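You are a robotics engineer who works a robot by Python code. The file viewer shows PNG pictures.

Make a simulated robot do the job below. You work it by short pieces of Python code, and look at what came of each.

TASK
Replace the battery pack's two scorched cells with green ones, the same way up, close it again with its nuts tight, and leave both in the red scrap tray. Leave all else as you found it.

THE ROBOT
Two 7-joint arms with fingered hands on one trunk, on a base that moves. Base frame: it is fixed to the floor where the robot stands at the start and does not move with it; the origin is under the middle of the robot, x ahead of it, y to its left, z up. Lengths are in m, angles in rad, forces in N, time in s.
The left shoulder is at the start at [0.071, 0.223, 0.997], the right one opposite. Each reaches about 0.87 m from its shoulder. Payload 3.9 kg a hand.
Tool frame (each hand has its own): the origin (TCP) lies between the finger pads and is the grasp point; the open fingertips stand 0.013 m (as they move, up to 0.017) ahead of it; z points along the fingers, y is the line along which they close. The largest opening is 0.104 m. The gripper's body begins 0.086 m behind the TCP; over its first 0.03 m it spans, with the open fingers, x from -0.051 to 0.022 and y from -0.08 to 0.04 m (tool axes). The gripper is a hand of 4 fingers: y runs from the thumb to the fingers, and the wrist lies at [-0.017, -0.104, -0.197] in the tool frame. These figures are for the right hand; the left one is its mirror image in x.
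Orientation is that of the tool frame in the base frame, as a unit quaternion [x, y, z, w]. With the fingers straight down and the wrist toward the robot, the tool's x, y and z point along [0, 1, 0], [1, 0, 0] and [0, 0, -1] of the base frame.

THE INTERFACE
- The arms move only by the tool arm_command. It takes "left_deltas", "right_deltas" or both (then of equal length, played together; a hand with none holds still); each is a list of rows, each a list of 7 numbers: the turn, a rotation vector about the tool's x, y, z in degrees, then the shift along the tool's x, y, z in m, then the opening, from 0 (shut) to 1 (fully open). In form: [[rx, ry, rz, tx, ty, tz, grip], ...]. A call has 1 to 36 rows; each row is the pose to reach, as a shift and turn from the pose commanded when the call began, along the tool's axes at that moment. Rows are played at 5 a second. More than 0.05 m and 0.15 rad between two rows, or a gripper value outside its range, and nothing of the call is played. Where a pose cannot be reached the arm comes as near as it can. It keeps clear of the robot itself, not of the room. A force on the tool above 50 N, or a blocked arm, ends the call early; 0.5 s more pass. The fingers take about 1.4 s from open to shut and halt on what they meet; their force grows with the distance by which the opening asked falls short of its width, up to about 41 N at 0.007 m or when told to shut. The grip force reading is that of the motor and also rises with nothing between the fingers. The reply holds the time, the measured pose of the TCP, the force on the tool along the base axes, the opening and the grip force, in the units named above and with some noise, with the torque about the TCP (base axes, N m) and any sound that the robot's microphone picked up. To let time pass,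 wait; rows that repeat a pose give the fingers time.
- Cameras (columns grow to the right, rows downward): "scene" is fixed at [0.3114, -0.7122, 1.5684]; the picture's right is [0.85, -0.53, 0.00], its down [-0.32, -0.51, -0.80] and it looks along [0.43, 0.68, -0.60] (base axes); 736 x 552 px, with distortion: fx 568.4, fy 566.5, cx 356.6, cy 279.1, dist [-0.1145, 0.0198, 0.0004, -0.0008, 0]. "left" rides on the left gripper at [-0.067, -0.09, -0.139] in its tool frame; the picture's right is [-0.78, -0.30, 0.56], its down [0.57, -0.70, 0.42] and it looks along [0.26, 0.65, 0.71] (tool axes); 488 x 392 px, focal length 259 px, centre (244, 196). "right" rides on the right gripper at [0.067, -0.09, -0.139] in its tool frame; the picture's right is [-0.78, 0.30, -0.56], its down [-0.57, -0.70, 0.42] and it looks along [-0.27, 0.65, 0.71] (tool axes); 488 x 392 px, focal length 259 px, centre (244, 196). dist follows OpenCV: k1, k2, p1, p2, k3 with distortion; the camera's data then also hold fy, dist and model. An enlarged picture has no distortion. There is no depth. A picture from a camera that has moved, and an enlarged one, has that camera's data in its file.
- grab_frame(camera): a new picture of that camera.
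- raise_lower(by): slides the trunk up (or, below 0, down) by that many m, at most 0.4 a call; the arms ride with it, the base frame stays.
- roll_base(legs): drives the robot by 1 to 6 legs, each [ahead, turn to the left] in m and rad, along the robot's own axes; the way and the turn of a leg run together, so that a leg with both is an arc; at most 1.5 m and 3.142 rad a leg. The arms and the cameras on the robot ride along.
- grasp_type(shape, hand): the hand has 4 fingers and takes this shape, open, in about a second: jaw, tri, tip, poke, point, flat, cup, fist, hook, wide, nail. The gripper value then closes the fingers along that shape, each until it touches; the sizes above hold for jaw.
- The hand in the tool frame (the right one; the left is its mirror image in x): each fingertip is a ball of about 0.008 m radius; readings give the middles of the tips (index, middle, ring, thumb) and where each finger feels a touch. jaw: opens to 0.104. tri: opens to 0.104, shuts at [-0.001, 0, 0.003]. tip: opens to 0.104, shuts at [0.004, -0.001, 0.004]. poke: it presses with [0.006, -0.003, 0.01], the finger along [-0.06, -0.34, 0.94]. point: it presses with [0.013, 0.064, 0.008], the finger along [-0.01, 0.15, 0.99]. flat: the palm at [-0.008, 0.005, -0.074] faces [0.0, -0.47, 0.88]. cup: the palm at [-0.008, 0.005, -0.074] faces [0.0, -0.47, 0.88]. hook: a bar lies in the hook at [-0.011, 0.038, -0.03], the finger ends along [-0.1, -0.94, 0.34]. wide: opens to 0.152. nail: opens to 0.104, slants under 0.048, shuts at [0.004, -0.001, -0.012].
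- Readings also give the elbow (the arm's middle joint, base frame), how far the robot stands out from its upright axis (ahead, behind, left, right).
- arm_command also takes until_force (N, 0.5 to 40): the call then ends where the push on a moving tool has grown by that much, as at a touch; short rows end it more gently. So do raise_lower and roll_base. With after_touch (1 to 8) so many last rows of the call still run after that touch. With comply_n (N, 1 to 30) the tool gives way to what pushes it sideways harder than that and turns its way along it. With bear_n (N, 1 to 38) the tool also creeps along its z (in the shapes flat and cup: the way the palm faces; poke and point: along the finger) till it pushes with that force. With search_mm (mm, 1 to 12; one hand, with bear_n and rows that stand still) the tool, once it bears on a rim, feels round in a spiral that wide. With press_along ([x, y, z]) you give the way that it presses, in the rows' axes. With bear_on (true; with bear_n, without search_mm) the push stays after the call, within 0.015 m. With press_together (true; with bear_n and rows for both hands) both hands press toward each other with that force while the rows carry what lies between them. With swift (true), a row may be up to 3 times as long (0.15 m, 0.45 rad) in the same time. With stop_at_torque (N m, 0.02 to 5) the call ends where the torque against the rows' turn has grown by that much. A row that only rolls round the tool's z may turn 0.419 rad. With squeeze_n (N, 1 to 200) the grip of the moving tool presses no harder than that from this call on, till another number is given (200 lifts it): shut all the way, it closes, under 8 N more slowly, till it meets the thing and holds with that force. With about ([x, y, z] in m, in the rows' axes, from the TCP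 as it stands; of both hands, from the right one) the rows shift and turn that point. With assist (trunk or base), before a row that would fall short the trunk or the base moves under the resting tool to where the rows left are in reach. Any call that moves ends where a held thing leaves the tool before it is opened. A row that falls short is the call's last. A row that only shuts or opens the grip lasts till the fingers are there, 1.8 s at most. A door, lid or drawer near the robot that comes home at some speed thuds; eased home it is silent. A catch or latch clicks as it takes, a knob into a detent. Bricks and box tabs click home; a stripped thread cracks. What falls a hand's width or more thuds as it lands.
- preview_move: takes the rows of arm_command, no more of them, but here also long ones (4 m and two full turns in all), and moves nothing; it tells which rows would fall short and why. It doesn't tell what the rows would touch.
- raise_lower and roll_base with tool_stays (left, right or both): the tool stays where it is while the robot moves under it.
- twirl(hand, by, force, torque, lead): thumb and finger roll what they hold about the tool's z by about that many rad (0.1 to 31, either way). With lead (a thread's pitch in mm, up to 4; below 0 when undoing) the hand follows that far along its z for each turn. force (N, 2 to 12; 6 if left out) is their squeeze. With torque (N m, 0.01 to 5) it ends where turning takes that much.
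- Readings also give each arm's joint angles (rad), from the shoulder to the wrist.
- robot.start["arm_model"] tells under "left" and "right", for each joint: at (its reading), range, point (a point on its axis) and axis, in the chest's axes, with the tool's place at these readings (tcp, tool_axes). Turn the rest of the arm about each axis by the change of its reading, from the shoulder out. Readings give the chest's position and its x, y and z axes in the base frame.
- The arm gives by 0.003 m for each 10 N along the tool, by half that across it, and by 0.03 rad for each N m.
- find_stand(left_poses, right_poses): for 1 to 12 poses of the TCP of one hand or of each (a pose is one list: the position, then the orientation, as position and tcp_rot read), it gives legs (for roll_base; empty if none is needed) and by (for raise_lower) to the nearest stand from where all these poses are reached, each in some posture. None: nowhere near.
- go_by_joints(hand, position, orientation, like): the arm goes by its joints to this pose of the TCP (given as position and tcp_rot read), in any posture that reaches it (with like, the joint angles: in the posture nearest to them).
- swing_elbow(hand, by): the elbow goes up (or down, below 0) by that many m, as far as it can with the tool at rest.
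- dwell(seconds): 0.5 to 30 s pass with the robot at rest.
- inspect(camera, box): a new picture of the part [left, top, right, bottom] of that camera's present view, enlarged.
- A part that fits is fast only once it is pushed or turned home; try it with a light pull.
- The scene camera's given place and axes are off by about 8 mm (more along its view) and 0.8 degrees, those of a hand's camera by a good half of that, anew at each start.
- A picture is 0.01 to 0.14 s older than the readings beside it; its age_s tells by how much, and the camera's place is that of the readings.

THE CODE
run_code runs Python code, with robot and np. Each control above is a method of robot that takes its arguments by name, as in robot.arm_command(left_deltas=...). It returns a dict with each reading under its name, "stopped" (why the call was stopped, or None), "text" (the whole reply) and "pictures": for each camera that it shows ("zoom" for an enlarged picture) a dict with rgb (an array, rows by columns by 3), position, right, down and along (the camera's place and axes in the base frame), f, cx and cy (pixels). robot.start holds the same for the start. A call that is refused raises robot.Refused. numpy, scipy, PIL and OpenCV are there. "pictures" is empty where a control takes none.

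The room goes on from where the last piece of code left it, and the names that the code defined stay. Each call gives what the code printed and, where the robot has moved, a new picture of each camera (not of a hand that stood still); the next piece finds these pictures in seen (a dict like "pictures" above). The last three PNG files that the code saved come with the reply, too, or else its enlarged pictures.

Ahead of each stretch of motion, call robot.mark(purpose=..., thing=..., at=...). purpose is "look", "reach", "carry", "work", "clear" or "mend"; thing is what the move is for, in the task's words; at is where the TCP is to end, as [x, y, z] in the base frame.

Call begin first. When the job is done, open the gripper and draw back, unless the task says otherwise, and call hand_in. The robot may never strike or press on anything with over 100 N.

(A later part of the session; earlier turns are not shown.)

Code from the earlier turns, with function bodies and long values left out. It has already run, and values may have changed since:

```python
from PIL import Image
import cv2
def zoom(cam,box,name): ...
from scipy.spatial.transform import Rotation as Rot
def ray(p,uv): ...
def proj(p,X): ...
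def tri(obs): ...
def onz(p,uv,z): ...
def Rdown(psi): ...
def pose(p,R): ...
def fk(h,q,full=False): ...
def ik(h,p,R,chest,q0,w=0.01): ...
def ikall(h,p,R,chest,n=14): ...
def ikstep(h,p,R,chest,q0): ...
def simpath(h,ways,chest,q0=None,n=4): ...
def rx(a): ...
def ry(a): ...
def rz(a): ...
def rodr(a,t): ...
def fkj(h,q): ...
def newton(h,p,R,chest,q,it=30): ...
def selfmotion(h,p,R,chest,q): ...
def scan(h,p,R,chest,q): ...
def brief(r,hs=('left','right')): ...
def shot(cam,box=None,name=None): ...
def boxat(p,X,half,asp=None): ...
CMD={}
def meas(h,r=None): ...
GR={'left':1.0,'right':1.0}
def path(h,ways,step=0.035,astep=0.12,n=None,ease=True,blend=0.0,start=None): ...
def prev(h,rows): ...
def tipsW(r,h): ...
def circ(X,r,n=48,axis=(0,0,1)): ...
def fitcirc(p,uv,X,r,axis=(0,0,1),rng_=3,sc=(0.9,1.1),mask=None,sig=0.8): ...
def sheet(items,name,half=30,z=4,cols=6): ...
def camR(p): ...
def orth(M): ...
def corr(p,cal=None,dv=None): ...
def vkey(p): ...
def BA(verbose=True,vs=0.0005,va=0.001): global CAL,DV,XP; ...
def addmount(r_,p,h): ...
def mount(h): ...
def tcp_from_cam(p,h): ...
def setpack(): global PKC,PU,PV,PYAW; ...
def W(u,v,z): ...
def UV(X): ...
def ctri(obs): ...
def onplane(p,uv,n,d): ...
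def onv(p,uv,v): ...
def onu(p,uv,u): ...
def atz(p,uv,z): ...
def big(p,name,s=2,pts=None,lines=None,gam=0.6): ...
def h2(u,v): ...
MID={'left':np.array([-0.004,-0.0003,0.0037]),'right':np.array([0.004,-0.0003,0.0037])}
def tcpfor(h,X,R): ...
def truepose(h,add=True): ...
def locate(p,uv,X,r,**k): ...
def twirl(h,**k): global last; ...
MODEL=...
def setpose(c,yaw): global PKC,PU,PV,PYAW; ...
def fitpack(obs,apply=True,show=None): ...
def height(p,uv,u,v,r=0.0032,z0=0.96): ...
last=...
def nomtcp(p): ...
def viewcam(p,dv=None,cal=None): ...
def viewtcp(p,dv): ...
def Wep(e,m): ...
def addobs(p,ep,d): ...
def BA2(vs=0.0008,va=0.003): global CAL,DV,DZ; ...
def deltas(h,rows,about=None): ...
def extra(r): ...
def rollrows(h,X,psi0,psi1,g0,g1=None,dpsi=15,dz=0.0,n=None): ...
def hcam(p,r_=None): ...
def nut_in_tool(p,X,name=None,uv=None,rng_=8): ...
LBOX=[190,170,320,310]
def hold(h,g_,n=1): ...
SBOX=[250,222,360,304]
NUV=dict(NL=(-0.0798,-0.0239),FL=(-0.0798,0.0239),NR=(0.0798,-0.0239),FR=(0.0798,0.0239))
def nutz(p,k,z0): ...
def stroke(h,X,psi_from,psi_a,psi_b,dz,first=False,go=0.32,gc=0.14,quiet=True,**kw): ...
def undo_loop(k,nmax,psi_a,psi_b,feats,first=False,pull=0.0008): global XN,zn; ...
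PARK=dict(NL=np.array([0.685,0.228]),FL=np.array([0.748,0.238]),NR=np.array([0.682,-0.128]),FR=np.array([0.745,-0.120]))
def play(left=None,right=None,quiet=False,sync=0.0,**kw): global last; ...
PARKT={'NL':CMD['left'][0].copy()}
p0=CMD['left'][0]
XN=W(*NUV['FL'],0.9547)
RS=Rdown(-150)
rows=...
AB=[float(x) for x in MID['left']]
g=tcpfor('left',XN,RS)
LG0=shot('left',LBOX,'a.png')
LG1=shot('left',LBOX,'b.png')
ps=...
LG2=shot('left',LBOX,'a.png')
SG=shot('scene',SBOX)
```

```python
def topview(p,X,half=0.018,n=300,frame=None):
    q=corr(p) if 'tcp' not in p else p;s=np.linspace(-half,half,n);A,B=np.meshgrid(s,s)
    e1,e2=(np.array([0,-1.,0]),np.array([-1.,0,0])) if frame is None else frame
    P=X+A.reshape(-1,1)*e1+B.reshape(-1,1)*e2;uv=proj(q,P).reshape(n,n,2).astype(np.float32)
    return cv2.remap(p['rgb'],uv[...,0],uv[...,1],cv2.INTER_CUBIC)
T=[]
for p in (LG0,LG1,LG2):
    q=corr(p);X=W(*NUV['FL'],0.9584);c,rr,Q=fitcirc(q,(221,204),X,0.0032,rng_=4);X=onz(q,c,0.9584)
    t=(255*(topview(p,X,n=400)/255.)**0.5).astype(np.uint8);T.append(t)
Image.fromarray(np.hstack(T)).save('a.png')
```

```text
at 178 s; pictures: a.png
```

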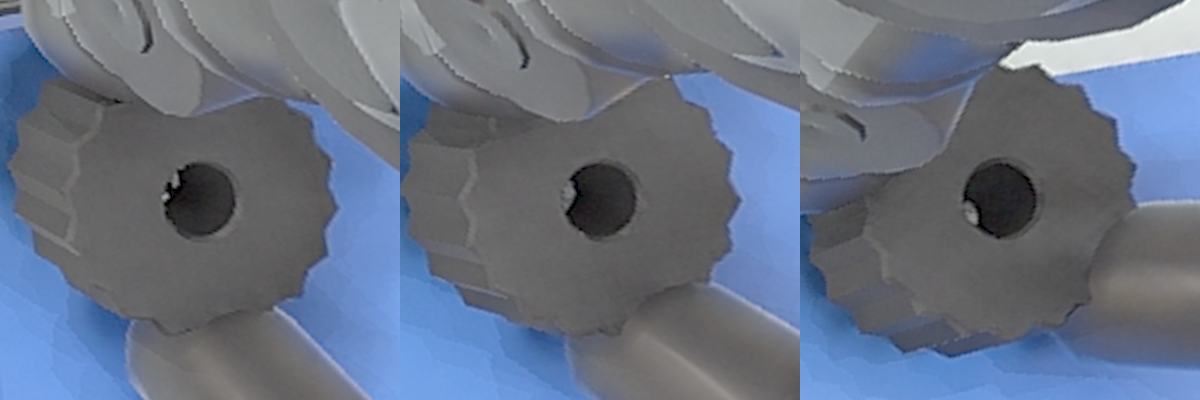

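```python
XN=XN+[0.0008,-0.0002,0]
r=play(left=rollrows('left',XN,ps,30,0.0,dpsi=14,dz=0.0004),about=AB,squeeze_n=12)
def check(k,feats,z0):
    SG=shot('scene',SBOX,'c.png');fitpack([(SG,{f:None for f in feats})])
    q=hcam(shot('left',LBOX));X=W(*NUV[k],z0);c,rr,Q=fitcirc(q,proj(q,X),X,0.0032,rng_=6,sc=(0.97,1.03))
    t,R=q['tcp'];print('   hand cam: hole px',c.round(1),'in tool',(R.T@(onz(q,c,z0)-t)*1000).round(1))
    return nutz(SG,k,z0)
X=check('FL',['pL','pR','FR','NR'],0.9588);print(X);zn=X[2]
def undo_loop(k,nmax,psi_a,psi_b,feats,first=False,pull=0.0008,zpull=0.9622,sq=10,go=0.32):
    global XN,zn
    lead=abs(psi_b-psi_a)/360*0.001
    for i in range(nmax):
        XN=np.r_[XN[:2],zn-0.0037];pl=pull if zn+lead>zpull else 0
        r=stroke('left',XN,psi_b,psi_a,psi_b,lead+pl,first=first and i==0,squeeze_n=sq,gc=0.05,go=go)
        X=check(k,feats,zn+lead);print('   nut',X,'rise %.2f'%((X[2]-zn)*1000))
        free=X[2]-zn>lead+0.0004 or X[2]>0.9636;bad=X[2]-zn<lead*0.4;zn=X[2]
        if r['stopped'] or free or bad:return free
    return False
print(undo_loop('FL',3,-150,30,['pL','pR','FR','NR']))
```

```text
left err mm [0.3 0.6 1.1] deg [-0.1   0.06 -0.  ]
left [0.7071 0.1557 0.9599] F [-0.6, 1.1, -0.3] T [0.02, -0.02, -0.02] w 0.0208 gf 12.4 q [1.456, 1.176, -1.682, 2.244, 0.833, -1.429, 2.061]
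stopped: None t 180.3
>> left_touch: [[-0.0069, 0.0116, 0.0042], -, -, [-0.002, -0.0137, 0.0038]]
pack [0.698  0.0684 9.3599] moved mm [-0.3  0. ] deg 0.22 res [ 0.1  0.1 -0.   0.  -0.1 -0.   0.  -0.1]
   hand cam: hole px [224.  203.9] in tool [-4.4 -0.9  0.4]
[-0.0798  0.0239  0.9587]
>> left_touch: [[-0.007, 0.0114, 0.0042], -, -, [-0.0016, -0.012, 0.0028]]
t 188.1 F [-0.9, 1.8, 0.0] T [0.01, -0.02, -0.03] w 0.0207 gf 10.3 None err [-0.  -0.1  0.5]
pack [0.6981 0.0678 9.358 ] moved mm [ 0.1 -0.6] deg -0.00 res [ 0.1  0.2  0.   0.  -0.1 -0.1 -0.  -0.1]
   hand cam: hole px [221.3 203. ] in tool [-3.8 -0.3  0.4]
   nut [-0.0798  0.0239  0.9591] rise 0.43
>> left_touch: [[-0.007, 0.0109, 0.0039], -, -, [-0.0009, -0.0116, 0.0036]]
t 196.5 F [-0.2, 1.0, 2.3] T [0.02, 0.01, -0.04] w 0.0187 gf 9.6 None err [-0.9 -0.7 -0. ]
pack [0.6981 0.0678 9.3672] moved mm [ 0.1 -0. ] deg 0.01 res [ 0.1  0.2 -0.   0.1 -0.1 -0.1  0.  -0.1]
   hand cam: hole px [222.4 203.5] in tool [-4.2 -0.8 -0. ]
   nut [-0.0797  0.024   0.9597] rise 0.53
>> left_touch: [[-0.0067, 0.0112, 0.0036], -, -, [-0.0017, -0.0128, 0.0014]]
t 204.3 F [-0.6, 2.8, -0.2] T [0.02, 0.02, -0.01] w 0.0219 gf 10.6 None err [ 0.3  0.4 -0.7]
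pack [0.6979 0.0676 9.5652] moved mm [-0.2 -0.2] deg 0.20 res [ 0.1  0.2  0.   0.1 -0.1 -0.1 -0.  -0.2]
   hand cam: hole px [221.5 203. ] in tool [-4.5 -1.2 -1. ]
   nut [-0.0797  0.024   0.9602] rise 0.51
False
at 204 s; pictures: scene, left, c.png
```

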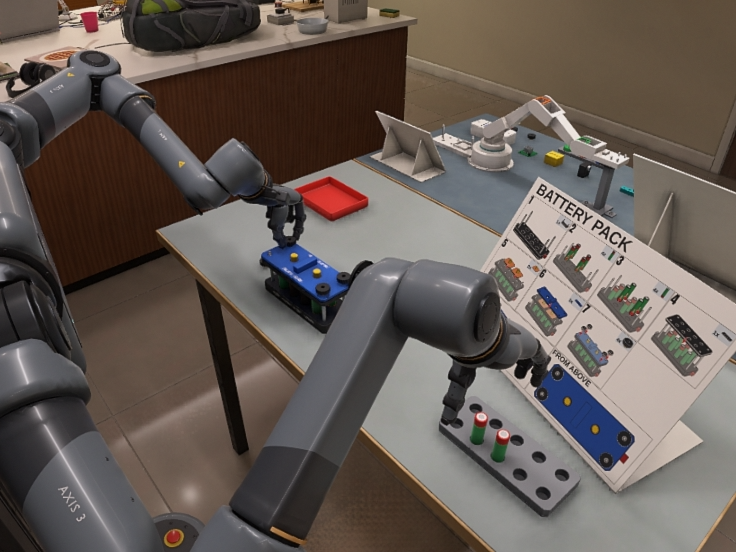

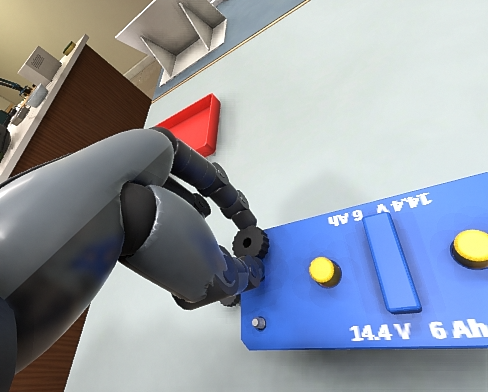

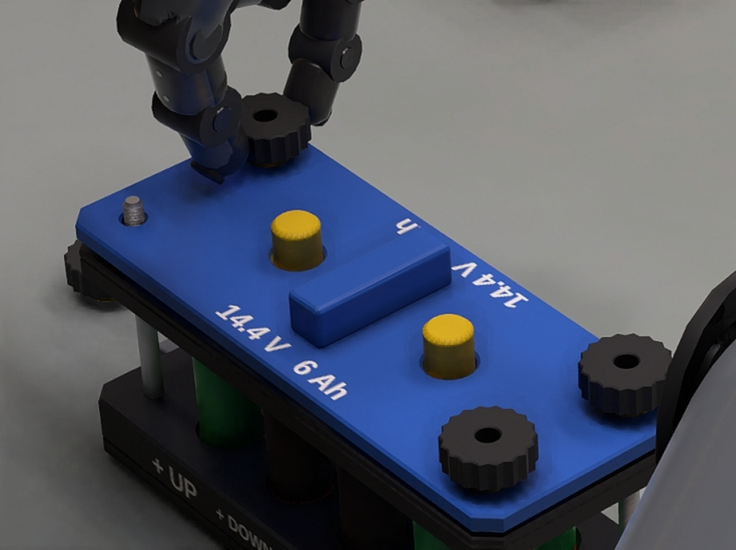

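```python
print(undo_loop('FL',7,-150,30,['pL','pR','FR','NR']))
```

```text
>> left_touch: [[-0.0068, 0.0121, 0.0038], -, -, [-0.0031, -0.0121, 0.0023]]
t 212.1 F [-0.4, 1.0, 0.3] T [0.04, -0.02, -0.07] w 0.0233 gf 10.5 None err [-0.4 -1.8 -0.7]
pack [0.6987 0.0674 9.3723] moved mm [ 0.8 -0.2] deg -0.19 res [ 0.   0.2  0.1  0.1 -0.1 -0.1 -0.1 -0.2]
   hand cam: hole px [221.8 201.3] in tool [-4.5 -0.5 -0.5]
   nut [-0.08    0.0237  0.9605] rise 0.31
>> left_touch: [[-0.0066, 0.0116, 0.0039], -, -, [-0.0019, -0.012, 0.0021]]
t 219.9 F [2.8, -1.1, 1.2] T [0.02, -0.07, -0.03] w 0.0229 gf 9.9 None err [ 1.1 -0.1 -0.1]
pack [0.6995 0.0679 8.7812] moved mm [0.8 0.5] deg -0.59 res [-0.   0.1  0.2  0.2 -0.1 -0.1 -0.1 -0.2]
   hand cam: hole px [220.3 201.5] in tool [-3.9  0.   0. ]
   nut [-0.0799  0.0238  0.961 ] rise 0.50
>> left_touch: [[-0.0066, 0.0124, 0.0044], -, -, [-0.0015, -0.0125, 0.0031]]
t 227.6 F [0.7, 0.2, -0.1] T [0.04, -0.02, -0.06] w 0.0176 gf 4.2 None err [ 1.  -1.3  0.6]
pack [0.6994 0.068  9.063 ] moved mm [-0.1  0.1] deg 0.28 res [ 0.   0.2  0.2  0.2 -0.1 -0.1 -0.1 -0.2]
   hand cam: hole px [219.9 199.3] in tool [-4.   0.5 -0.1]
   nut [-0.0799  0.0238  0.9615] rise 0.53
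>> left_touch: [[-0.0058, 0.0112, 0.0043], -, -, [-0.0027, -0.0129, 0.0028]]
t 235.5 F [0.5, 0.3, 1.5] T [0.0, -0.05, 0.0] w 0.0203 gf 4.5 None err [ 1.5 -0.1  0.8]
pack [0.6993 0.068  9.1066] moved mm [-0.  0.] deg 0.04 res [ 0.   0.2  0.2  0.2 -0.1 -0.1 -0.1 -0.2]
   hand cam: hole px [219.9 202.5] in tool [-3.6 -0.1  0.2]
   nut [-0.0798  0.0239  0.962 ] rise 0.53
>> left_touch: [[-0.0057, 0.0097, 0.0045], -, -, [-0.0014, -0.014, 0.0024]]
t 243.4 F [1.3, 1.6, 0.0] T [-0.01, 0.01, -0.01] w 0.017 gf 10.1 None err [-1.6  1.2 -1.4]
pack [0.6989 0.0685 9.492 ] moved mm [-0.4  0.5] deg 0.39 res [ 0.   0.2  0.1  0.2 -0.1 -0.1 -0.1 -0.2]
   hand cam: hole px [222.9 206.1] in tool [-4.3 -1.8 -0.5]
   nut [-0.0799  0.0238  0.9625] rise 0.48
>> left_touch: [[-0.007, 0.0117, 0.004], -, -, [-0.0016, -0.0122, 0.0023]]
t 251.3 F [-0.7, 0.7, 0.5] T [0.05, 0.03, 0.01] w 0.0226 gf 10.3 None err [-0.1  1.  -0.2]
pack [0.6987 0.0685 9.6517] moved mm [-0.2  0. ] deg 0.16 res [ 0.1  0.2  0.1  0.1 -0.1 -0.1 -0.1 -0.2]
   hand cam: hole px [223.3 199.6] in tool [-4.7  0.2  0.3]
   nut [-0.0795  0.0243  0.9633] rise 0.75
>> left_touch: [[-0.0067, 0.011, 0.0038], -, -, [-0.0005, -0.0121, 0.0018]]
t 259.0 F [-0.5, 2.1, -0.3] T [0.0, 0.02, -0.03] w 0.0199 gf 9.9 None err [ 1.1  0.3 -0.1]
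pack [0.6987 0.0685 9.6596] moved mm [-0. -0.] deg 0.01 res [ 0.1  0.2  0.1  0.1 -0.1 -0.1 -0.1 -0.2]
   hand cam: hole px [223.9 202.4] in tool [-4.6 -0.7  0.1]
   nut [-0.0795  0.0243  0.9633] rise 0.05
False
at 259 s; pictures: scene, left, c.png
```

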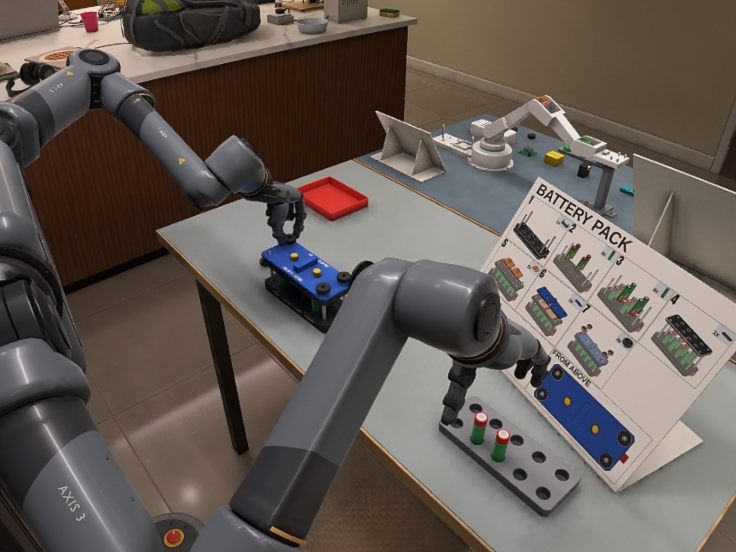

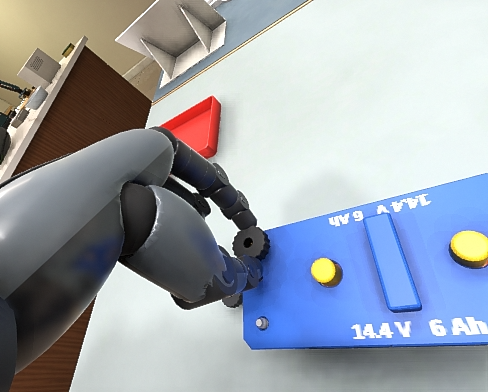

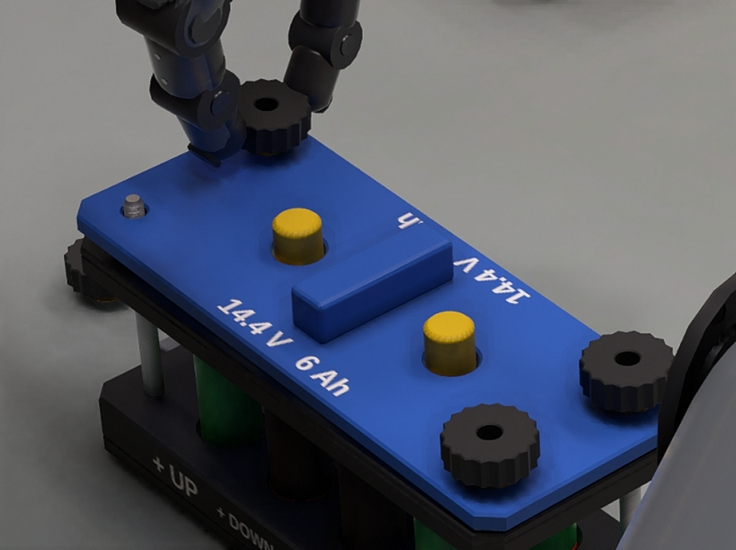

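```python
def park_nut(k,R):
    tg=tcpfor('left',[*PARK[k],0.8745-0.0037],R)
    robot.mark(purpose='carry',thing='nut',at=tg.tolist())
    p0,R0=CMD['left']
    r=play(left=path('left',[(p0+[0,0,0.008],R0,None)],n=2),until_force=2.5,quiet=True)
    if r['stopped']: return False
    p0=CMD['left'][0];sgn=np.sign(tg[1]-p0[1])
    r=play(left=path('left',[(p0+[0,0.012*sgn,0.008],None,None),([tg[0],tg[1]-0.005*sgn,0.975],R,None),(tg+[0,0,0.005],R,None)],step=0.028,blend=0.8),sync=0.35)
    r=play(left=path('left',[(tg+[0,0,-0.003],R,None)],n=5,ease=False),until_force=1.5)
    PARKT[k]=CMD['left'][0].copy();return True
print(park_nut('FL',Rdown(0)))
LN=shot('left',LBOX,'b.png');SG=shot('scene',[245,215,365,305],'c.png')
```

```text
>> left_touch: [[-0.0066, 0.0112, 0.0042], -, -, [-0.0011, -0.012, 0.002]]
left err mm [-0.8 -0.4  1.8] deg [0.   0.32 0.32]
left [0.7479 0.2417 0.8813] F [0.5, 0.1, -0.3] T [0.04, 0.03, -0.01] w 0.0203 gf 10.3 q [1.201, 1.37, -1.702, 2.033, 0.585, -0.766, 1.48]
stopped: None t 262.5
>> left_touch: [[-0.0072, 0.0107, 0.0039], -, -, [-0.001, -0.0125, 0.0008]]
left err mm [1.2 0.7 3. ] deg [0.   0.32 0.32]
left [0.7499 0.2428 0.8745] F [0.6, 0.7, 1.0] T [0.03, -0.01, 0.02] w 0.0206 gf 10.2 q [1.185, 1.356, -1.7, 2.012, 0.572, -0.757, 1.485]
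stopped: stopped in row 5 (left hand): the force on the tool changed by as much as was asked; the commanded pose now lies on the row's line, as far along as the tool got t 264.1
>> left_touch: [[-0.0066, 0.0109, 0.0042], -, -, [-0.0007, -0.0119, 0.0027]]
>> stopped in row 5 (left hand): the force on the tool changed by as much as was asked; the commanded pose now lies on the row's line, as far along as the tool got
True
at 264 s; pictures: scene, left, b.png, c.png
```

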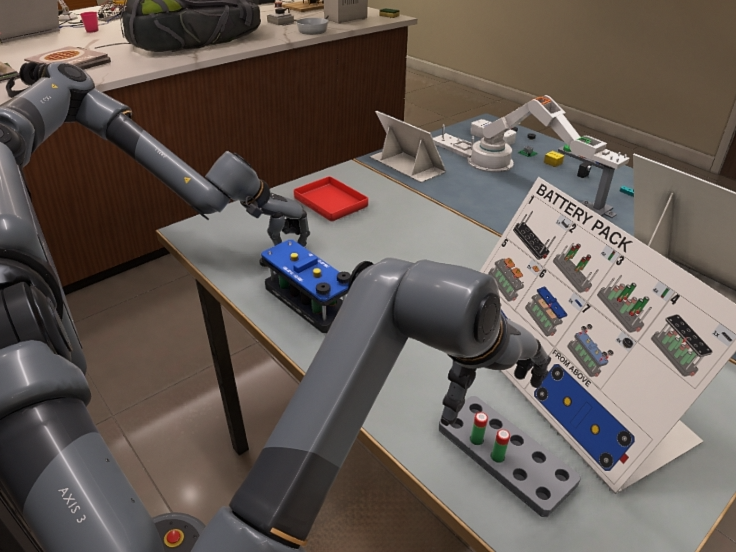

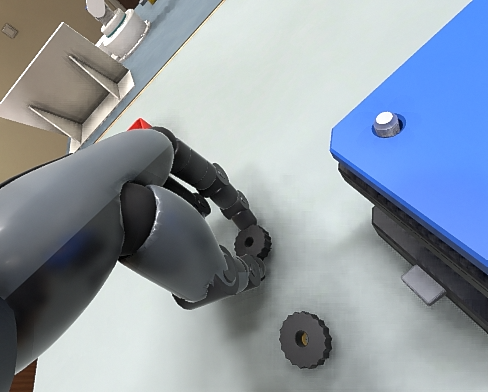

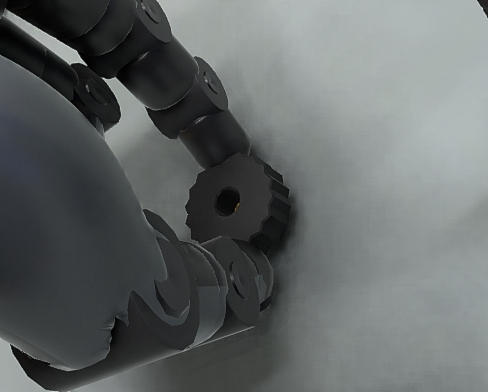

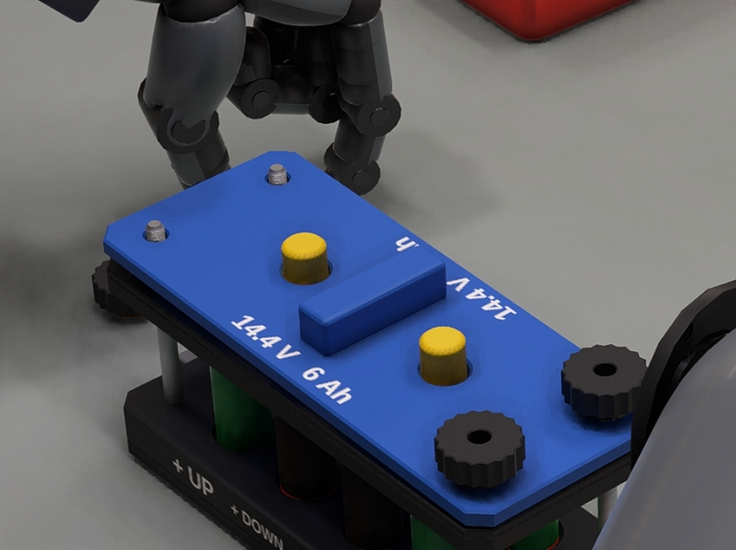

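```python
for k,(u,v) in NUV.items(): MODEL['s'+k]=(u,v,0.9515,0.0022)
fitpack([(SG,dict(sNL=(153,224),sFL=(276,168),FR=None,NR=None))],show='a.png')
for k,uv in dict(pL=(304,244),pR=(443,338)).items(): print(k,height(SG,uv,*MODEL[k][:2],r=0.0068,z0=0.956))
def release_up(h,g_=0.33,dy=0.0,hs=(0.01,0.03,0.055)):
    p0,R0=CMD[h];robot.mark(purpose='clear',thing=THING,at=(p0+[0,0,hs[-1]]).tolist())
    return play(**{h:hold(h,g_)+[(p0+[0,dy*z,z],R0,g_) for z in hs]},quiet=True)
THING='nut'
r=release_up('left',dy=0.04)
XN=W(*NUV['NR'],0.9547);RS=Rdown(-138);g=tcpfor('left',XN,RS)
robot.mark(purpose='reach',thing='nut',at=g.tolist())
rows=path('left',[([0.745,0.225,0.99],Rdown(-20),0.33),(g+[0,0.02,0.04],Rdown(-120),0.33),(g+[0,0,0.018],RS,0.33)],astep=0.135,blend=1.0)
print(robot.preview_move(left_deltas=deltas('left',rows))['text'])
```

```text
pack [0.6988 0.0689 9.649 ] moved mm [0.1 0.4] deg -0.01 res [ 0.2  0.4  0.2  0.5 -0.2 -0.3 -0.2 -0.4]
pL [-0.0339 -0.      0.9555]
pR [ 0.0339 -0.      0.9556]
every row is in reach
left fingertips at the last pose, as now bent (base frame): [[0.668, -0.027, 0.971], [0.701, -0.024, 1.021], [0.717, -0.035, 1.029], [0.71, -0.001, 0.974]]
at 266 s; pictures: scene, left, a.png
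```

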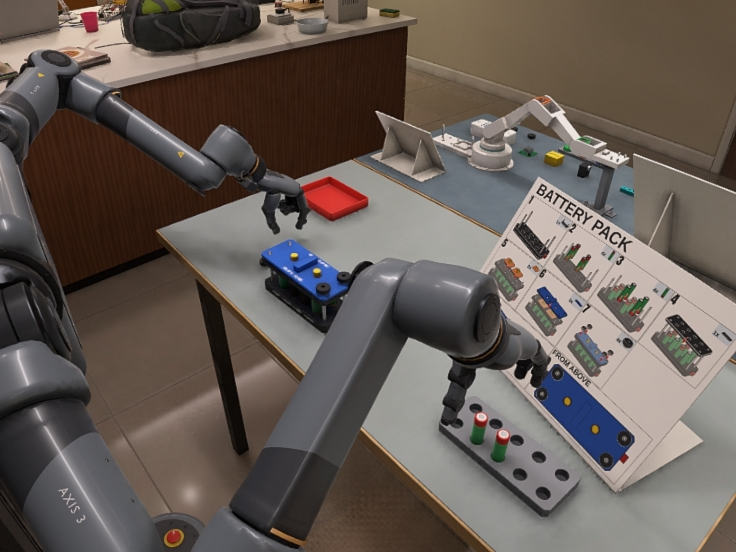

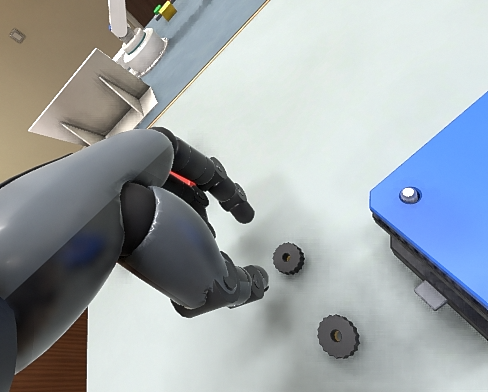

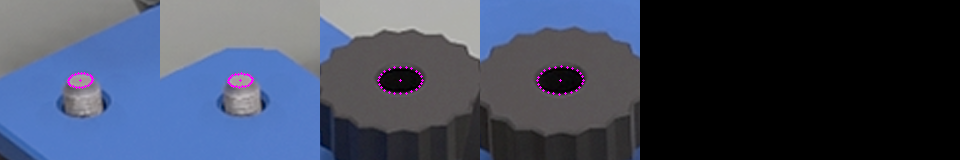

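```python
for k in NUV: MODEL['s'+k]=(*NUV[k],0.9507,0.0022)
fitpack([(SG,dict(sNL=(153,224),sFL=(276,168),FR=None,NR=None,pL=None,pR=None))])
LNp2=hcam(shot('left',[255,235,385,365]))
XN=W(*NUV['NR'],0.9547);g=tcpfor('left',XN,RS)
rows=path('left',[([0.745,0.225,0.99],Rdown(-20),0.33),(g+[0,0.02,0.04],Rdown(-120),0.33),(g+[0,0,0.018],RS,0.33)],astep=0.135,blend=1.0)
r=play(left=rows,sync=0.35)
P=nut_in_tool(shot('left',LBOX),W(*NUV['NR'],0.9584),'b.png')
```

```text
pack [0.699  0.0692 9.5684] moved mm [0.1 0.3] deg -0.08 res [ 0.4  0.8  0.3  1.  -0.4 -0.5 -0.3 -0.6  0.  -0.3 -0.  -0.3]
left err mm [ 2.5  0.3 -0.3] deg [0.04 0.36 0.1 ]
left [ 0.6934 -0.0167  0.9761] F [-0.5, 0.4, -0.2] T [0.02, 0.03, 0.0] w 0.0353 gf 0.0 q [1.449, 0.628, -1.285, 1.375, 2.208, -1.428, -1.44]
stopped: None t 270.3
nut top seen at [ 0.6887 -0.0138  0.9584] r 3.34 off mm [ 0.  -0.3  0. ] in tool [-5.5  1.  17.7]
at 270 s; pictures: scene, left, b.png
```

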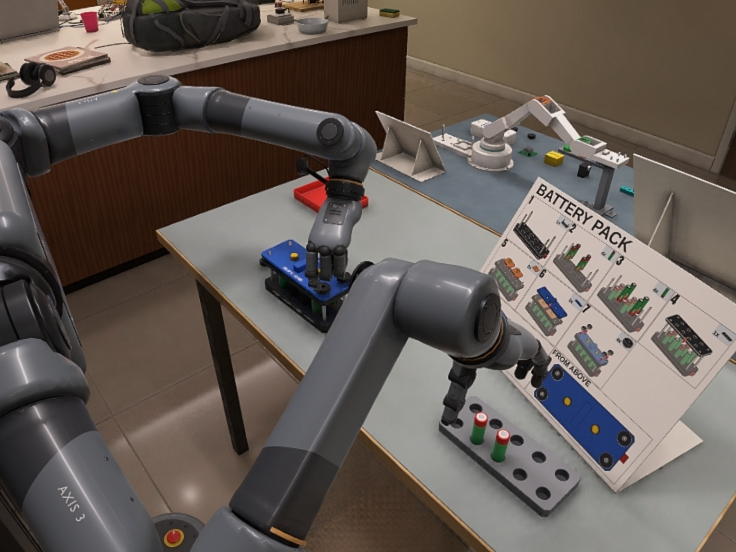

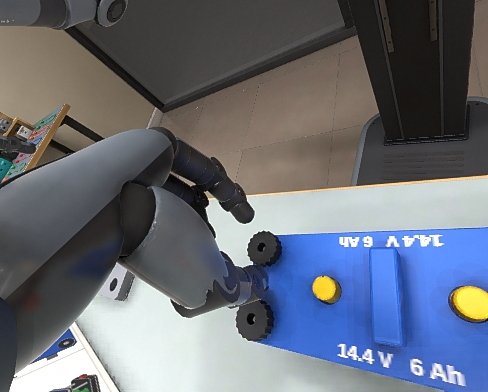

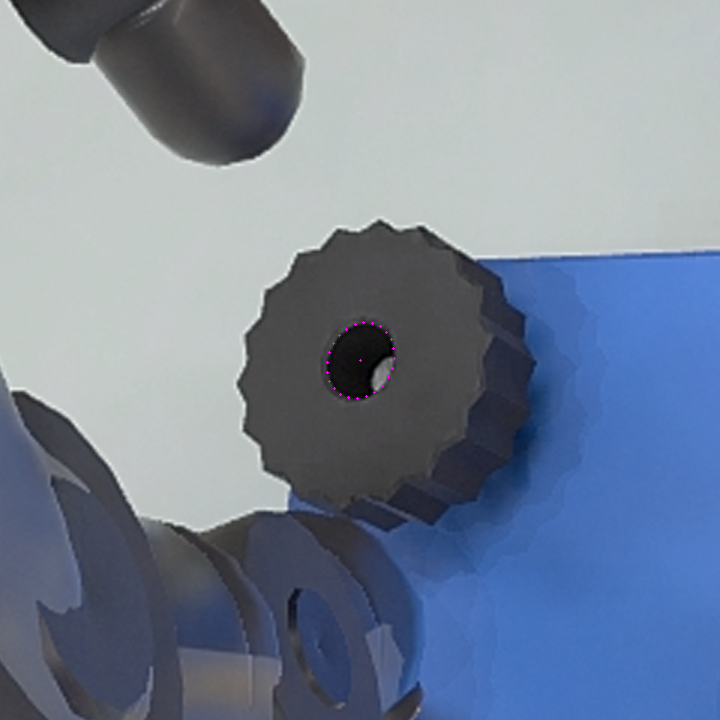

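```python
for k in NUV: MODEL['s'+k]=(*NUV[k],0.9524,0.0022)
fitpack([(SG,dict(sNL=(153,224),sFL=(276,168),FR=None,NR=None,pL=None,pR=None))])
CMD['left']=(CMD['left'][0]+[0.0006,0,0],CMD['left'][1])
XN=W(*NUV['NR'],0.9547);g=tcpfor('left',XN,RS)
robot.mark(purpose='work',thing='nut',at=g.tolist())
r=play(left=path('left',[(g,RS,0.30)],n=2))
P=nut_in_tool(shot('left',LBOX),W(*NUV['NR'],0.9584),'b.png')
zn=0.9584
print(undo_loop('NR',3,-138,2,['sNL','sFL','pL'],first=True,sq=12,go=0.31))
```

```text
pack [0.6986 0.0685 9.7319] moved mm [-0.3 -0.7] deg 0.16 res [ 0.1 -0.   0.   0.  -0.1 -0.1 -0.  -0.2 -0.   0.2  0.1  0.2]
left err mm [-0.8  0.5  1.5] deg [0.04 0.36 0.2 ]
left [ 0.69   -0.0172  0.9599] F [-0.3, -0.1, -0.5] T [-0.03, -0.02, 0.02] w 0.0285 gf 0.1 q [1.422, 0.62, -1.295, 1.381, 2.185, -1.405, -1.45]
stopped: None t 271.1
nut top seen at [ 0.6879 -0.015   0.9584] r 3.36 off mm [-0.7 -0.8  0. ] in tool [-3.2  0.3  1.2]
>> left_touch: [[-0.0074, 0.0108, 0.0036], -, -, [-0.0013, -0.0114, 0.0032]]
t 274.6 F [-0.2, -0.3, 1.1] T [0.01, 0.0, -0.05] w 0.0203 gf 12.2 None err [-0.1 -1.1 -0.1]
pack [ 0.6988  0.0683 10.1487] moved mm [ 0.1 -0.2] deg 0.42 res [-0.1  0.3  0.1 -0.7  0.   0.4]
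   hand cam: hole px [220.5 202.5] in tool [-4.  -0.6 -0.4]
   nut [ 0.0794 -0.0244  0.9584] rise 0.00
False
at 275 s; pictures: scene, left, b.png, c.png
```

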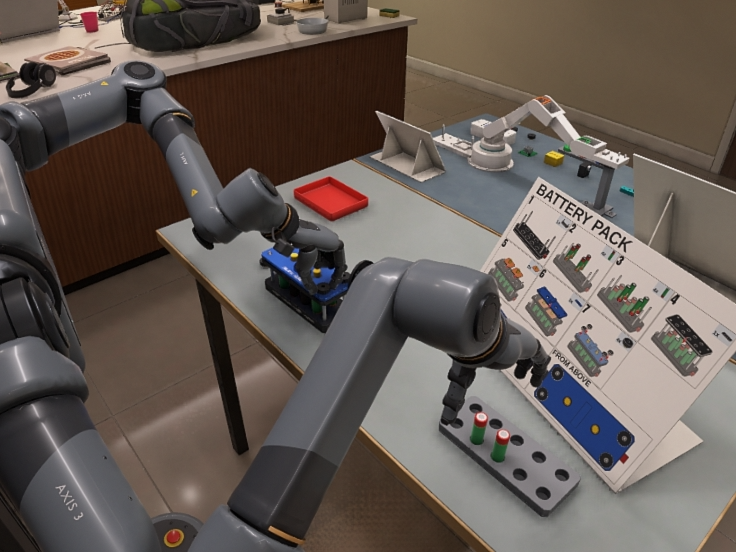

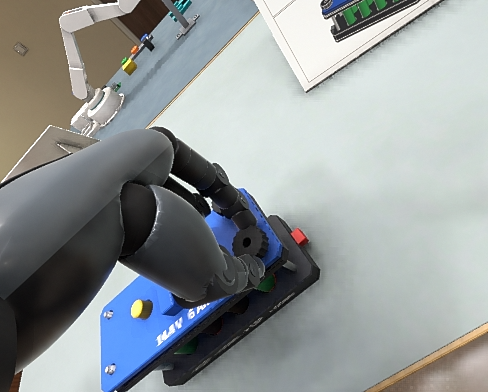

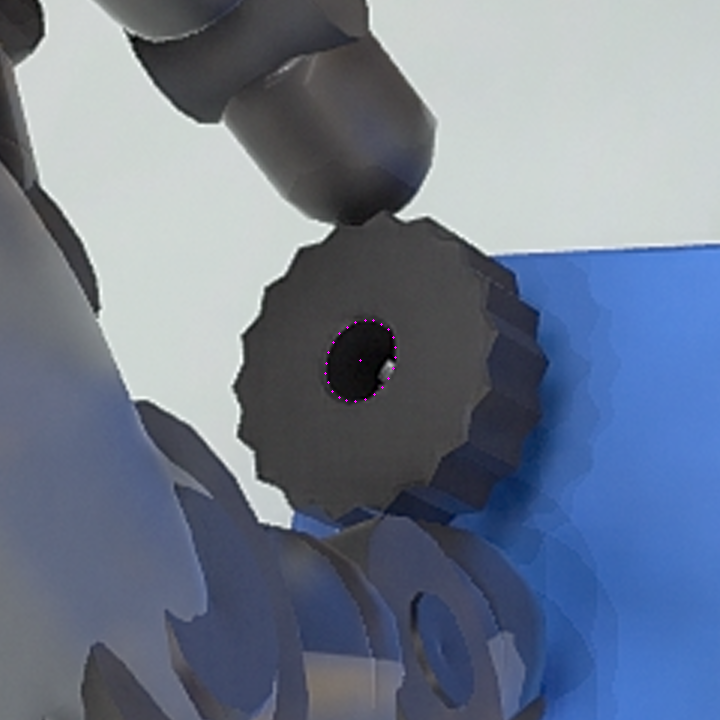

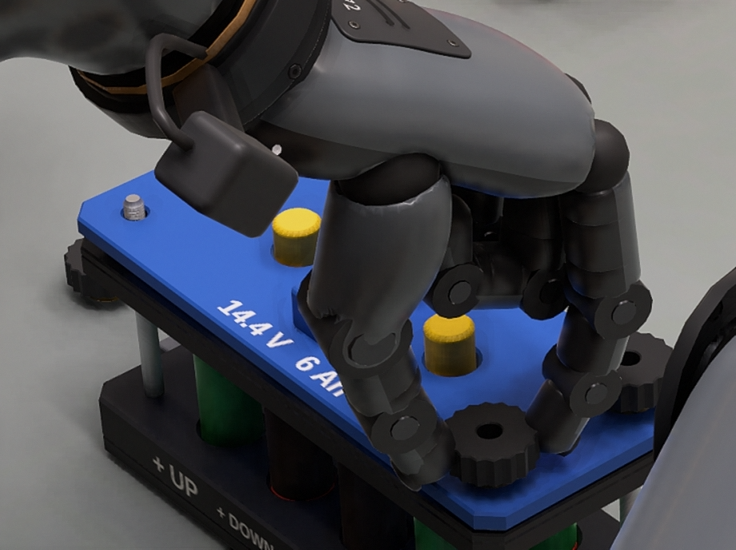

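```python
setpose([0.6986,0.0685],9.73)
X=check('NR',['sNL','pL','pR'],0.9587);print(X);zn=X[2]
if zn>0.95855: print(undo_loop('NR',6,-138,2,['sNL','pL','pR'],sq=10,go=0.31))
```

```text
pack [0.6986 0.0686 9.7454] moved mm [0.  0.1] deg 0.02 res [ 0.  -0.1 -0.   0.2  0.  -0.1]
   hand cam: hole px [220.5 202.5] in tool [-4.  -0.5 -0.4]
[ 0.0799 -0.0238  0.9584]
at 275 s; pictures: c.png
```

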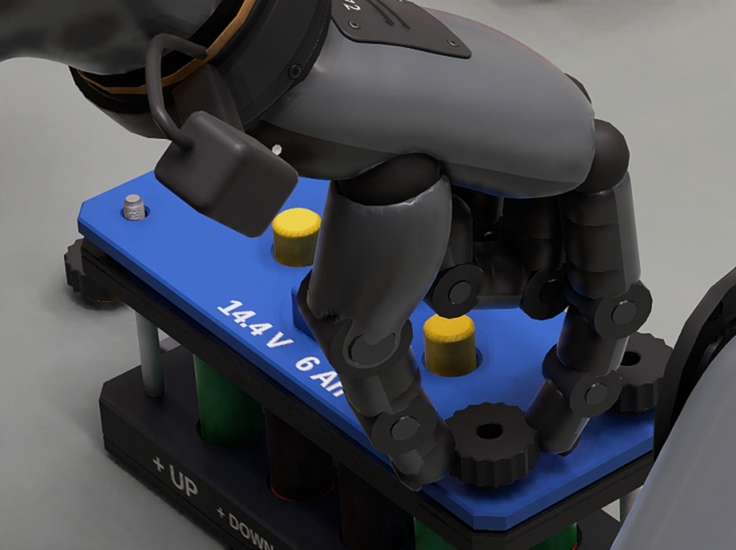

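```python
print(undo_loop('NR',7,-138,2,['sNL','pL','pR'],sq=10,go=0.31))
```

```text
>> left_touch: [[-0.0076, 0.0112, 0.0041], -, -, [-0.0014, -0.0117, 0.0019]]
t 281.5 F [0.5, 0.4, 0.5] T [-0.01, 0.03, -0.01] w 0.0222 gf 10.0 None err [ 0.5  0.6 -1.9]
pack [0.6989 0.0684 9.7473] moved mm [ 0.2 -0.2] deg 0.00 res [ 0.3 -0.1 -0.5  0.1  0.2  0. ]
   hand cam: hole px [217.5 200.5] in tool [-4.3 -0.8 -2.2]
   nut [ 0.0799 -0.0238  0.959 ] rise 0.52
>> left_touch: [[-0.0059, 0.0106, 0.0035], -, -, [-0.0012, -0.0136, 0.0024]]
t 288.2 F [2.7, 2.2, -0.7] T [-0.02, 0.02, -0.01] w 0.0205 gf 9.9 None err [-0.9 -0.3 -0.7]
pack [0.6988 0.0685 9.8316] moved mm [-0.  0.] deg 0.08 res [ 0.  -0.1 -0.1  0.2  0.  -0.1]
   hand cam: hole px [219.3 203.4] in tool [-3.8 -0.8 -0.7]
   nut [ 0.0799 -0.0238  0.9592] rise 0.23
>> left_touch: [[-0.0069, 0.0102, 0.0042], -, -, [-0.0011, -0.0133, 0.0035]]
t 294.8 F [1.2, 0.5, 0.0] T [0.01, -0.01, -0.03] w 0.0173 gf 9.2 None err [-0.4 -0.8 -0.3]
pack [0.6984 0.0684 9.5051] moved mm [-0.5 -0.1] deg -0.33 res [ 0.1 -0.1 -0.1  0.1  0.  -0.1]
   hand cam: hole px [219.6 203.7] in tool [-3.7 -0.7 -0.4]
   nut [ 0.0798 -0.0239  0.9596] rise 0.39
>> left_touch: [[-0.0064, 0.0105, 0.0046], -, -, [-0.0006, -0.0129, 0.0018]]
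t 301.9 F [0.6, -0.9, 0.2] T [0.01, -0.04, -0.04] w 0.0187 gf 9.7 None err [-0.5 -0.8 -0.8]
pack [0.6983 0.0681 9.403 ] moved mm [-0.  -0.3] deg -0.10 res [ 0.1 -0.1 -0.1  0.2  0.  -0.1]
   hand cam: hole px [220.3 203. ] in tool [-4.  -0.8 -0.7]
   nut [ 0.0798 -0.0239  0.9599] rise 0.35
>> left_touch: [[-0.0073, 0.012, 0.0044], -, -, [-0.001, -0.011, 0.0022]]
t 308.6 F [2.8, -2.4, -0.4] T [-0.03, -0.05, -0.02] w 0.0229 gf 10.1 None err [ 0.2 -0.  -0.4]
pack [ 0.6994  0.0679 10.1947] moved mm [ 1.1 -0.1] deg 0.79 res [ 0.  -0.1 -0.   0.2  0.  -0.1]
   hand cam: hole px [220.4 198.2] in tool [-4.6  0.2 -0.8]
   nut [ 0.0797 -0.024   0.9602] rise 0.28
>> left_touch: [[-0.0067, 0.0117, 0.0043], -, -, [-0.0026, -0.0118, 0.0032]]
t 315.4 F [0.7, -3.7, 0.2] T [0.0, 0.01, -0.03] w 0.0203 gf 10.2 None err [-0.8 -1.3 -0.1]
pack [0.6989 0.0681 9.8936] moved mm [-0.4  0.2] deg -0.30 res [-0.  -0.1 -0.   0.1  0.  -0. ]
   hand cam: hole px [219.3 199.5] in tool [-4.   0.3 -0.4]
   nut [ 0.0797 -0.024   0.9605] rise 0.33
>> left_touch: [[-0.0076, 0.0105, 0.0036], -, -, [-0.0012, -0.0121, 0.0019]]
t 321.9 F [-0.3, -1.2, -0.5] T [-0.02, -0.04, -0.01] w 0.0192 gf 9.9 None err [-0.3 -1.4 -0.3]
pack [0.6989 0.0681 9.8819] moved mm [-0. -0.] deg -0.01 res [ 0.  -0.1 -0.   0.1  0.  -0. ]
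   hand cam: hole px [218.4 201.3] in tool [-3.7 -0.  -0.6]
   nut [ 0.0797 -0.024   0.961 ] rise 0.45
False
at 322 s; pictures: scene, c.png
```

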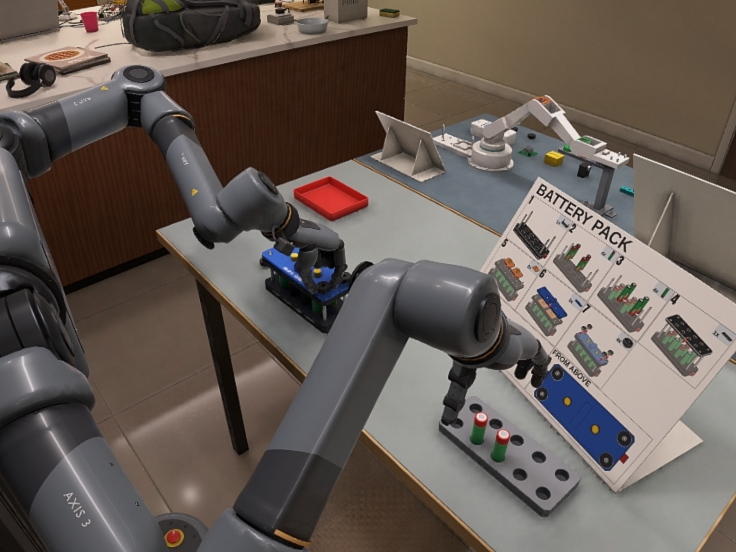

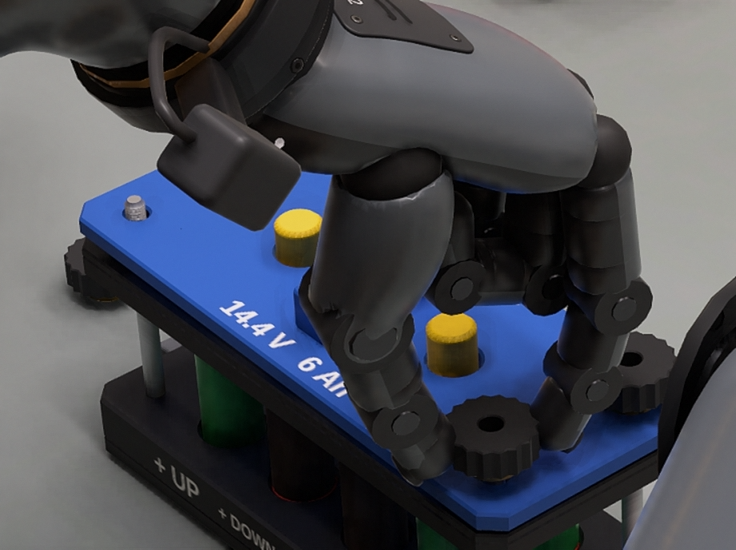

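```python
def undo_loop(k,nmax,psi_a,psi_b,feats,first=False,pull=0.0012,zpull=0.9624,sq=10,go=0.32,zfree=0.9631):
    global XN,zn
    lead=abs(psi_b-psi_a)/360*0.001
    for i in range(nmax):
        XN=np.r_[XN[:2],zn-0.0035];pl=pull if zn+lead>zpull else 0
        r=stroke('left',XN,psi_b,psi_a,psi_b,lead+pl,first=first and i==0,squeeze_n=sq,gc=0.05,go=go)
        X=check(k,feats,zn+lead);print('   nut',X,'rise %.2f'%((X[2]-zn)*1000))
        free=(pl>0 and X[2]-zn>lead+0.0003) or X[2]>zfree;bad=X[2]-zn<lead*0.3 and not(first and i==0);zn=X[2]
        if r['stopped'] or free or bad:return free
    return False
print(undo_loop('NR',6,-138,2,['sNL','pL','pR'],sq=10,go=0.31))
```

```text
>> left_touch: [[-0.0073, 0.0107, 0.0038], -, -, [-0.0008, -0.0122, 0.0031]]
t 328.9 F [0.7, -3.9, 1.3] T [-0.02, -0.03, -0.04] w 0.0199 gf 10.2 None err [ 0.3 -0.6  0.4]
pack [0.699  0.0681 9.9106] moved mm [0.1 0.1] deg 0.03 res [ 0.  -0.1 -0.1  0.1  0.1  0. ]
   hand cam: hole px [221.2 205.9] in tool [-3.5 -0.9  0.4]
   nut [ 0.0797 -0.0241  0.9613] rise 0.27
>> left_touch: [[-0.0069, 0.0113, 0.0039], -, -, [-0.0002, -0.0124, 0.0032]]
t 335.9 F [3.6, -2.0, -0.1] T [-0.02, -0.04, 0.0] w 0.0178 gf 10.3 None err [ 0.1 -0.4 -0.2]
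pack [0.699  0.0681 9.9009] moved mm [-0.  0.] deg -0.01 res [ 0.  -0.1 -0.1  0.1  0.1  0. ]
   hand cam: hole px [219.3 204.3] in tool [-3.4 -0.6 -0.1]
   nut [ 0.0797 -0.0241  0.9616] rise 0.37
>> left_touch: [[-0.007, 0.0114, 0.0041], -, -, [-0.0011, -0.0118, 0.0021]]
t 342.6 F [0.5, -1.0, 0.7] T [-0.02, -0.07, 0.0] w 0.0231 gf 9.8 None err [-0.8 -1.3 -0.7]
pack [0.6988 0.0683 9.8063] moved mm [-0.2  0.1] deg -0.09 res [-0.  -0.1 -0.   0.1  0.1  0. ]
   hand cam: hole px [216.5 201.1] in tool [-3.3  0.2 -0.7]
   nut [ 0.0796 -0.0241  0.962 ] rise 0.33
>> left_touch: [[-0.007, 0.0122, 0.0041], -, -, [-0.0018, -0.0114, 0.0015]]
t 349.1 F [2.4, -2.0, -0.3] T [-0.01, -0.06, 0.01] w 0.0203 gf 10.3 None err [-0.8 -1.4  0.6]
pack [ 0.6991  0.0681 10.021 ] moved mm [ 0.3 -0.1] deg 0.21 res [-0.  -0.1 -0.   0.1  0.  -0. ]
   hand cam: hole px [218.2 200.9] in tool [-3.3  0.6  0.2]
   nut [ 0.0796 -0.0241  0.9624] rise 0.44
>> left_touch: [[-0.0068, 0.0108, 0.0043], -, -, [-0.0006, -0.0131, 0.0015]]
t 355.9 F [0.3, -1.9, -1.8] T [-0.01, -0.02, -0.02] w 0.0215 gf 9.8 None err [-1.1  0.2  0. ]
pack [0.6987 0.0682 9.6668] moved mm [-0.5  0. ] deg -0.35 res [ 0.  -0.1 -0.1  0.1  0.1 -0. ]
   hand cam: hole px [220.3 202.2] in tool [-3.4  0.5  1. ]
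   nut [ 0.0796 -0.0241  0.9628] rise 0.39
>> left_touch: [[-0.0067, 0.011, 0.0029], -, -, [0.0003, -0.012, 0.0027]]
t 363.2 F [-1.2, -0.4, 0.5] T [0.03, -0.04, -0.01] w 0.0206 gf 9.9 None err [-0.8  0.1 -0.7]
pack [0.6987 0.0682 9.6982] moved mm [0.  0.1] deg 0.03 res [ 0.  -0.1 -0.1  0.1  0.1  0. ]
   hand cam: hole px [214.9 202.3] in tool [-2.4  0.8  0.2]
   nut [ 0.0796 -0.0241  0.9643] rise 1.50
True
at 363 s; pictures: scene, c.png
```

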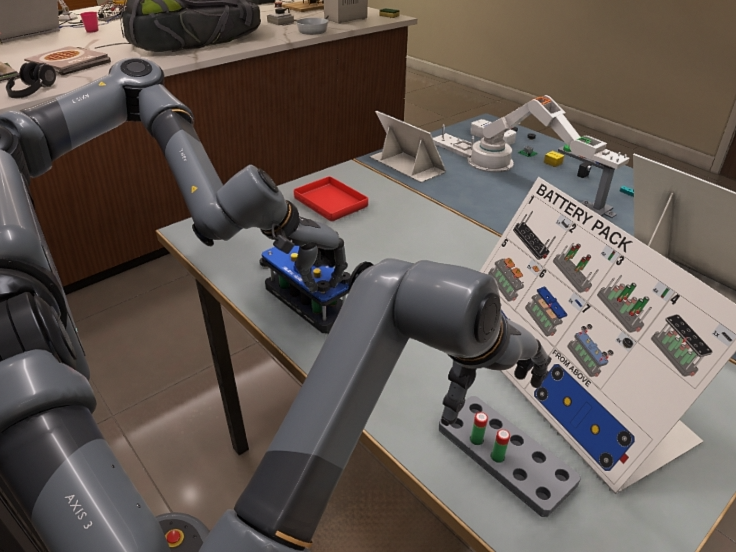

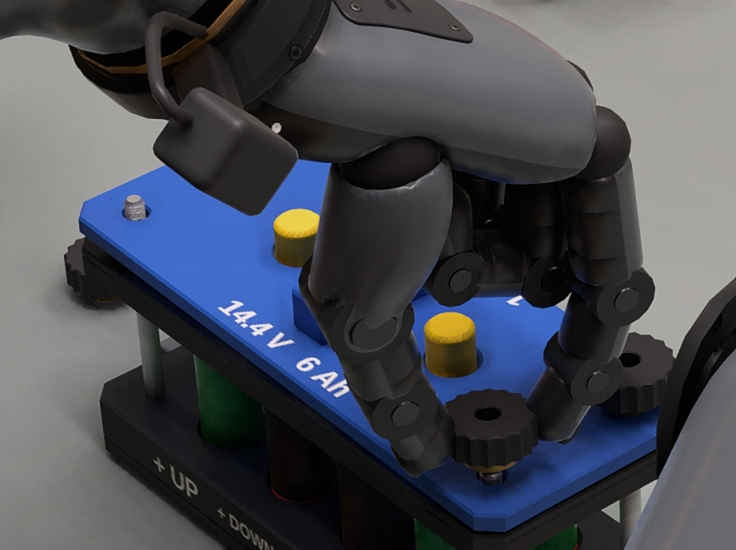

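```python
ok=park_nut('NR',Rdown(0));print(ok,last['stopped'])
LN=shot('left',LBOX,'b.png')
```

```text
>> left_touch: [[-0.0073, 0.0108, 0.0033], -, -, [-0.0006, -0.0115, 0.003]]
left err mm [-0.3  1.5 -1.4] deg [0.08 0.08 0.16]
left [ 0.6824 -0.1224  0.8781] F [-0.8, -0.9, -0.4] T [-0.04, 0.05, 0.0] w 0.0208 gf 10.3 q [1.497, 0.4, -1.717, 1.791, 0.757, -1.316, 1.95]
stopped: None t 366.8
>> left_touch: [[-0.0066, 0.0114, 0.0027], -, -, [-0.0011, -0.0117, 0.0025]]
left err mm [-1.1 -1.1  1.7] deg [0.   0.   0.16]
left [ 0.6816 -0.125   0.8732] F [0.4, 0.5, 1.2] T [0.0, -0.02, 0.01] w 0.0205 gf 10.3 q [1.489, 0.389, -1.721, 1.777, 0.75, -1.312, 1.951]
stopped: stopped in row 5 (left hand): the force on the tool changed by as much as was asked; the commanded pose now lies on the row's line, as far along as the tool got t 368.4
>> left_touch: [[-0.0075, 0.0111, 0.0028], -, -, [-0.0014, -0.0119, 0.0025]]
>> stopped in row 5 (left hand): the force on the tool changed by as much as was asked; the commanded pose now lies on the row's line, as far along as the tool got
True stopped in row 5 (left hand): the force on the tool changed by as much as was asked; the commanded pose now lies on the row's line, as far along as the tool got
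at 368 s; pictures: scene, left, b.png
```

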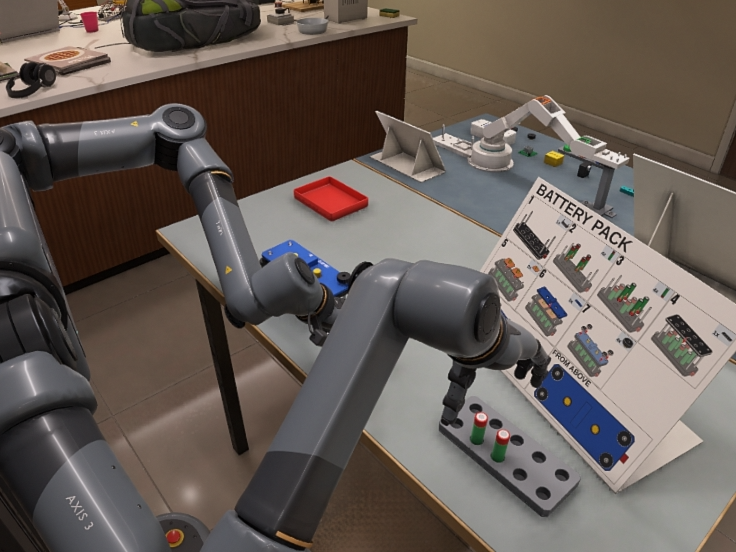

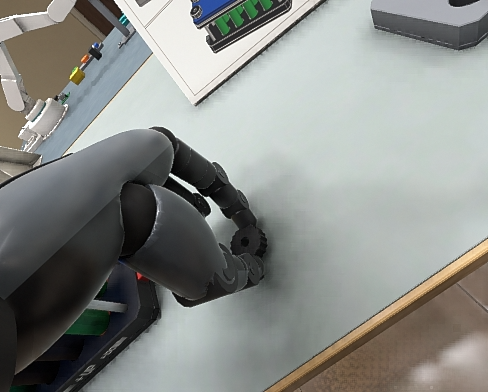

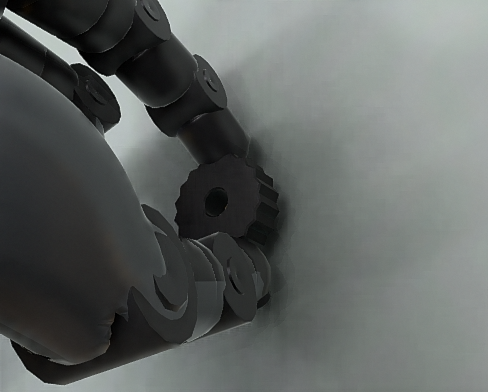

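```python
r=release_up('left',dy=-0.04)
LNp3=hcam(shot('left',[235,205,345,305],'a.png'))
XN=W(*NUV['FR'],0.9547);RS=Rdown(-135);g=tcpfor('left',XN,RS)
robot.mark(purpose='reach',thing='nut',at=g.tolist())
rows=path('left',[([0.695,-0.115,0.99],Rdown(-20),0.33),(g+[0,-0.01,0.04],Rdown(-110),0.33),(g+[0,0,0.018],RS,0.33)],astep=0.135,blend=1.0)
print(robot.preview_move(left_deltas=deltas('left',rows+rollrows('left',XN,-135,35,0.3,dpsi=20)))['text'])
```

```text
every row is in reach
left fingertips at the last pose, as now bent (base frame): [[0.758, 0.003, 0.955], [0.725, 0.004, 1.005], [0.71, 0.017, 1.013], [0.712, -0.018, 0.956]]
at 371 s; pictures: scene, left, a.png
```

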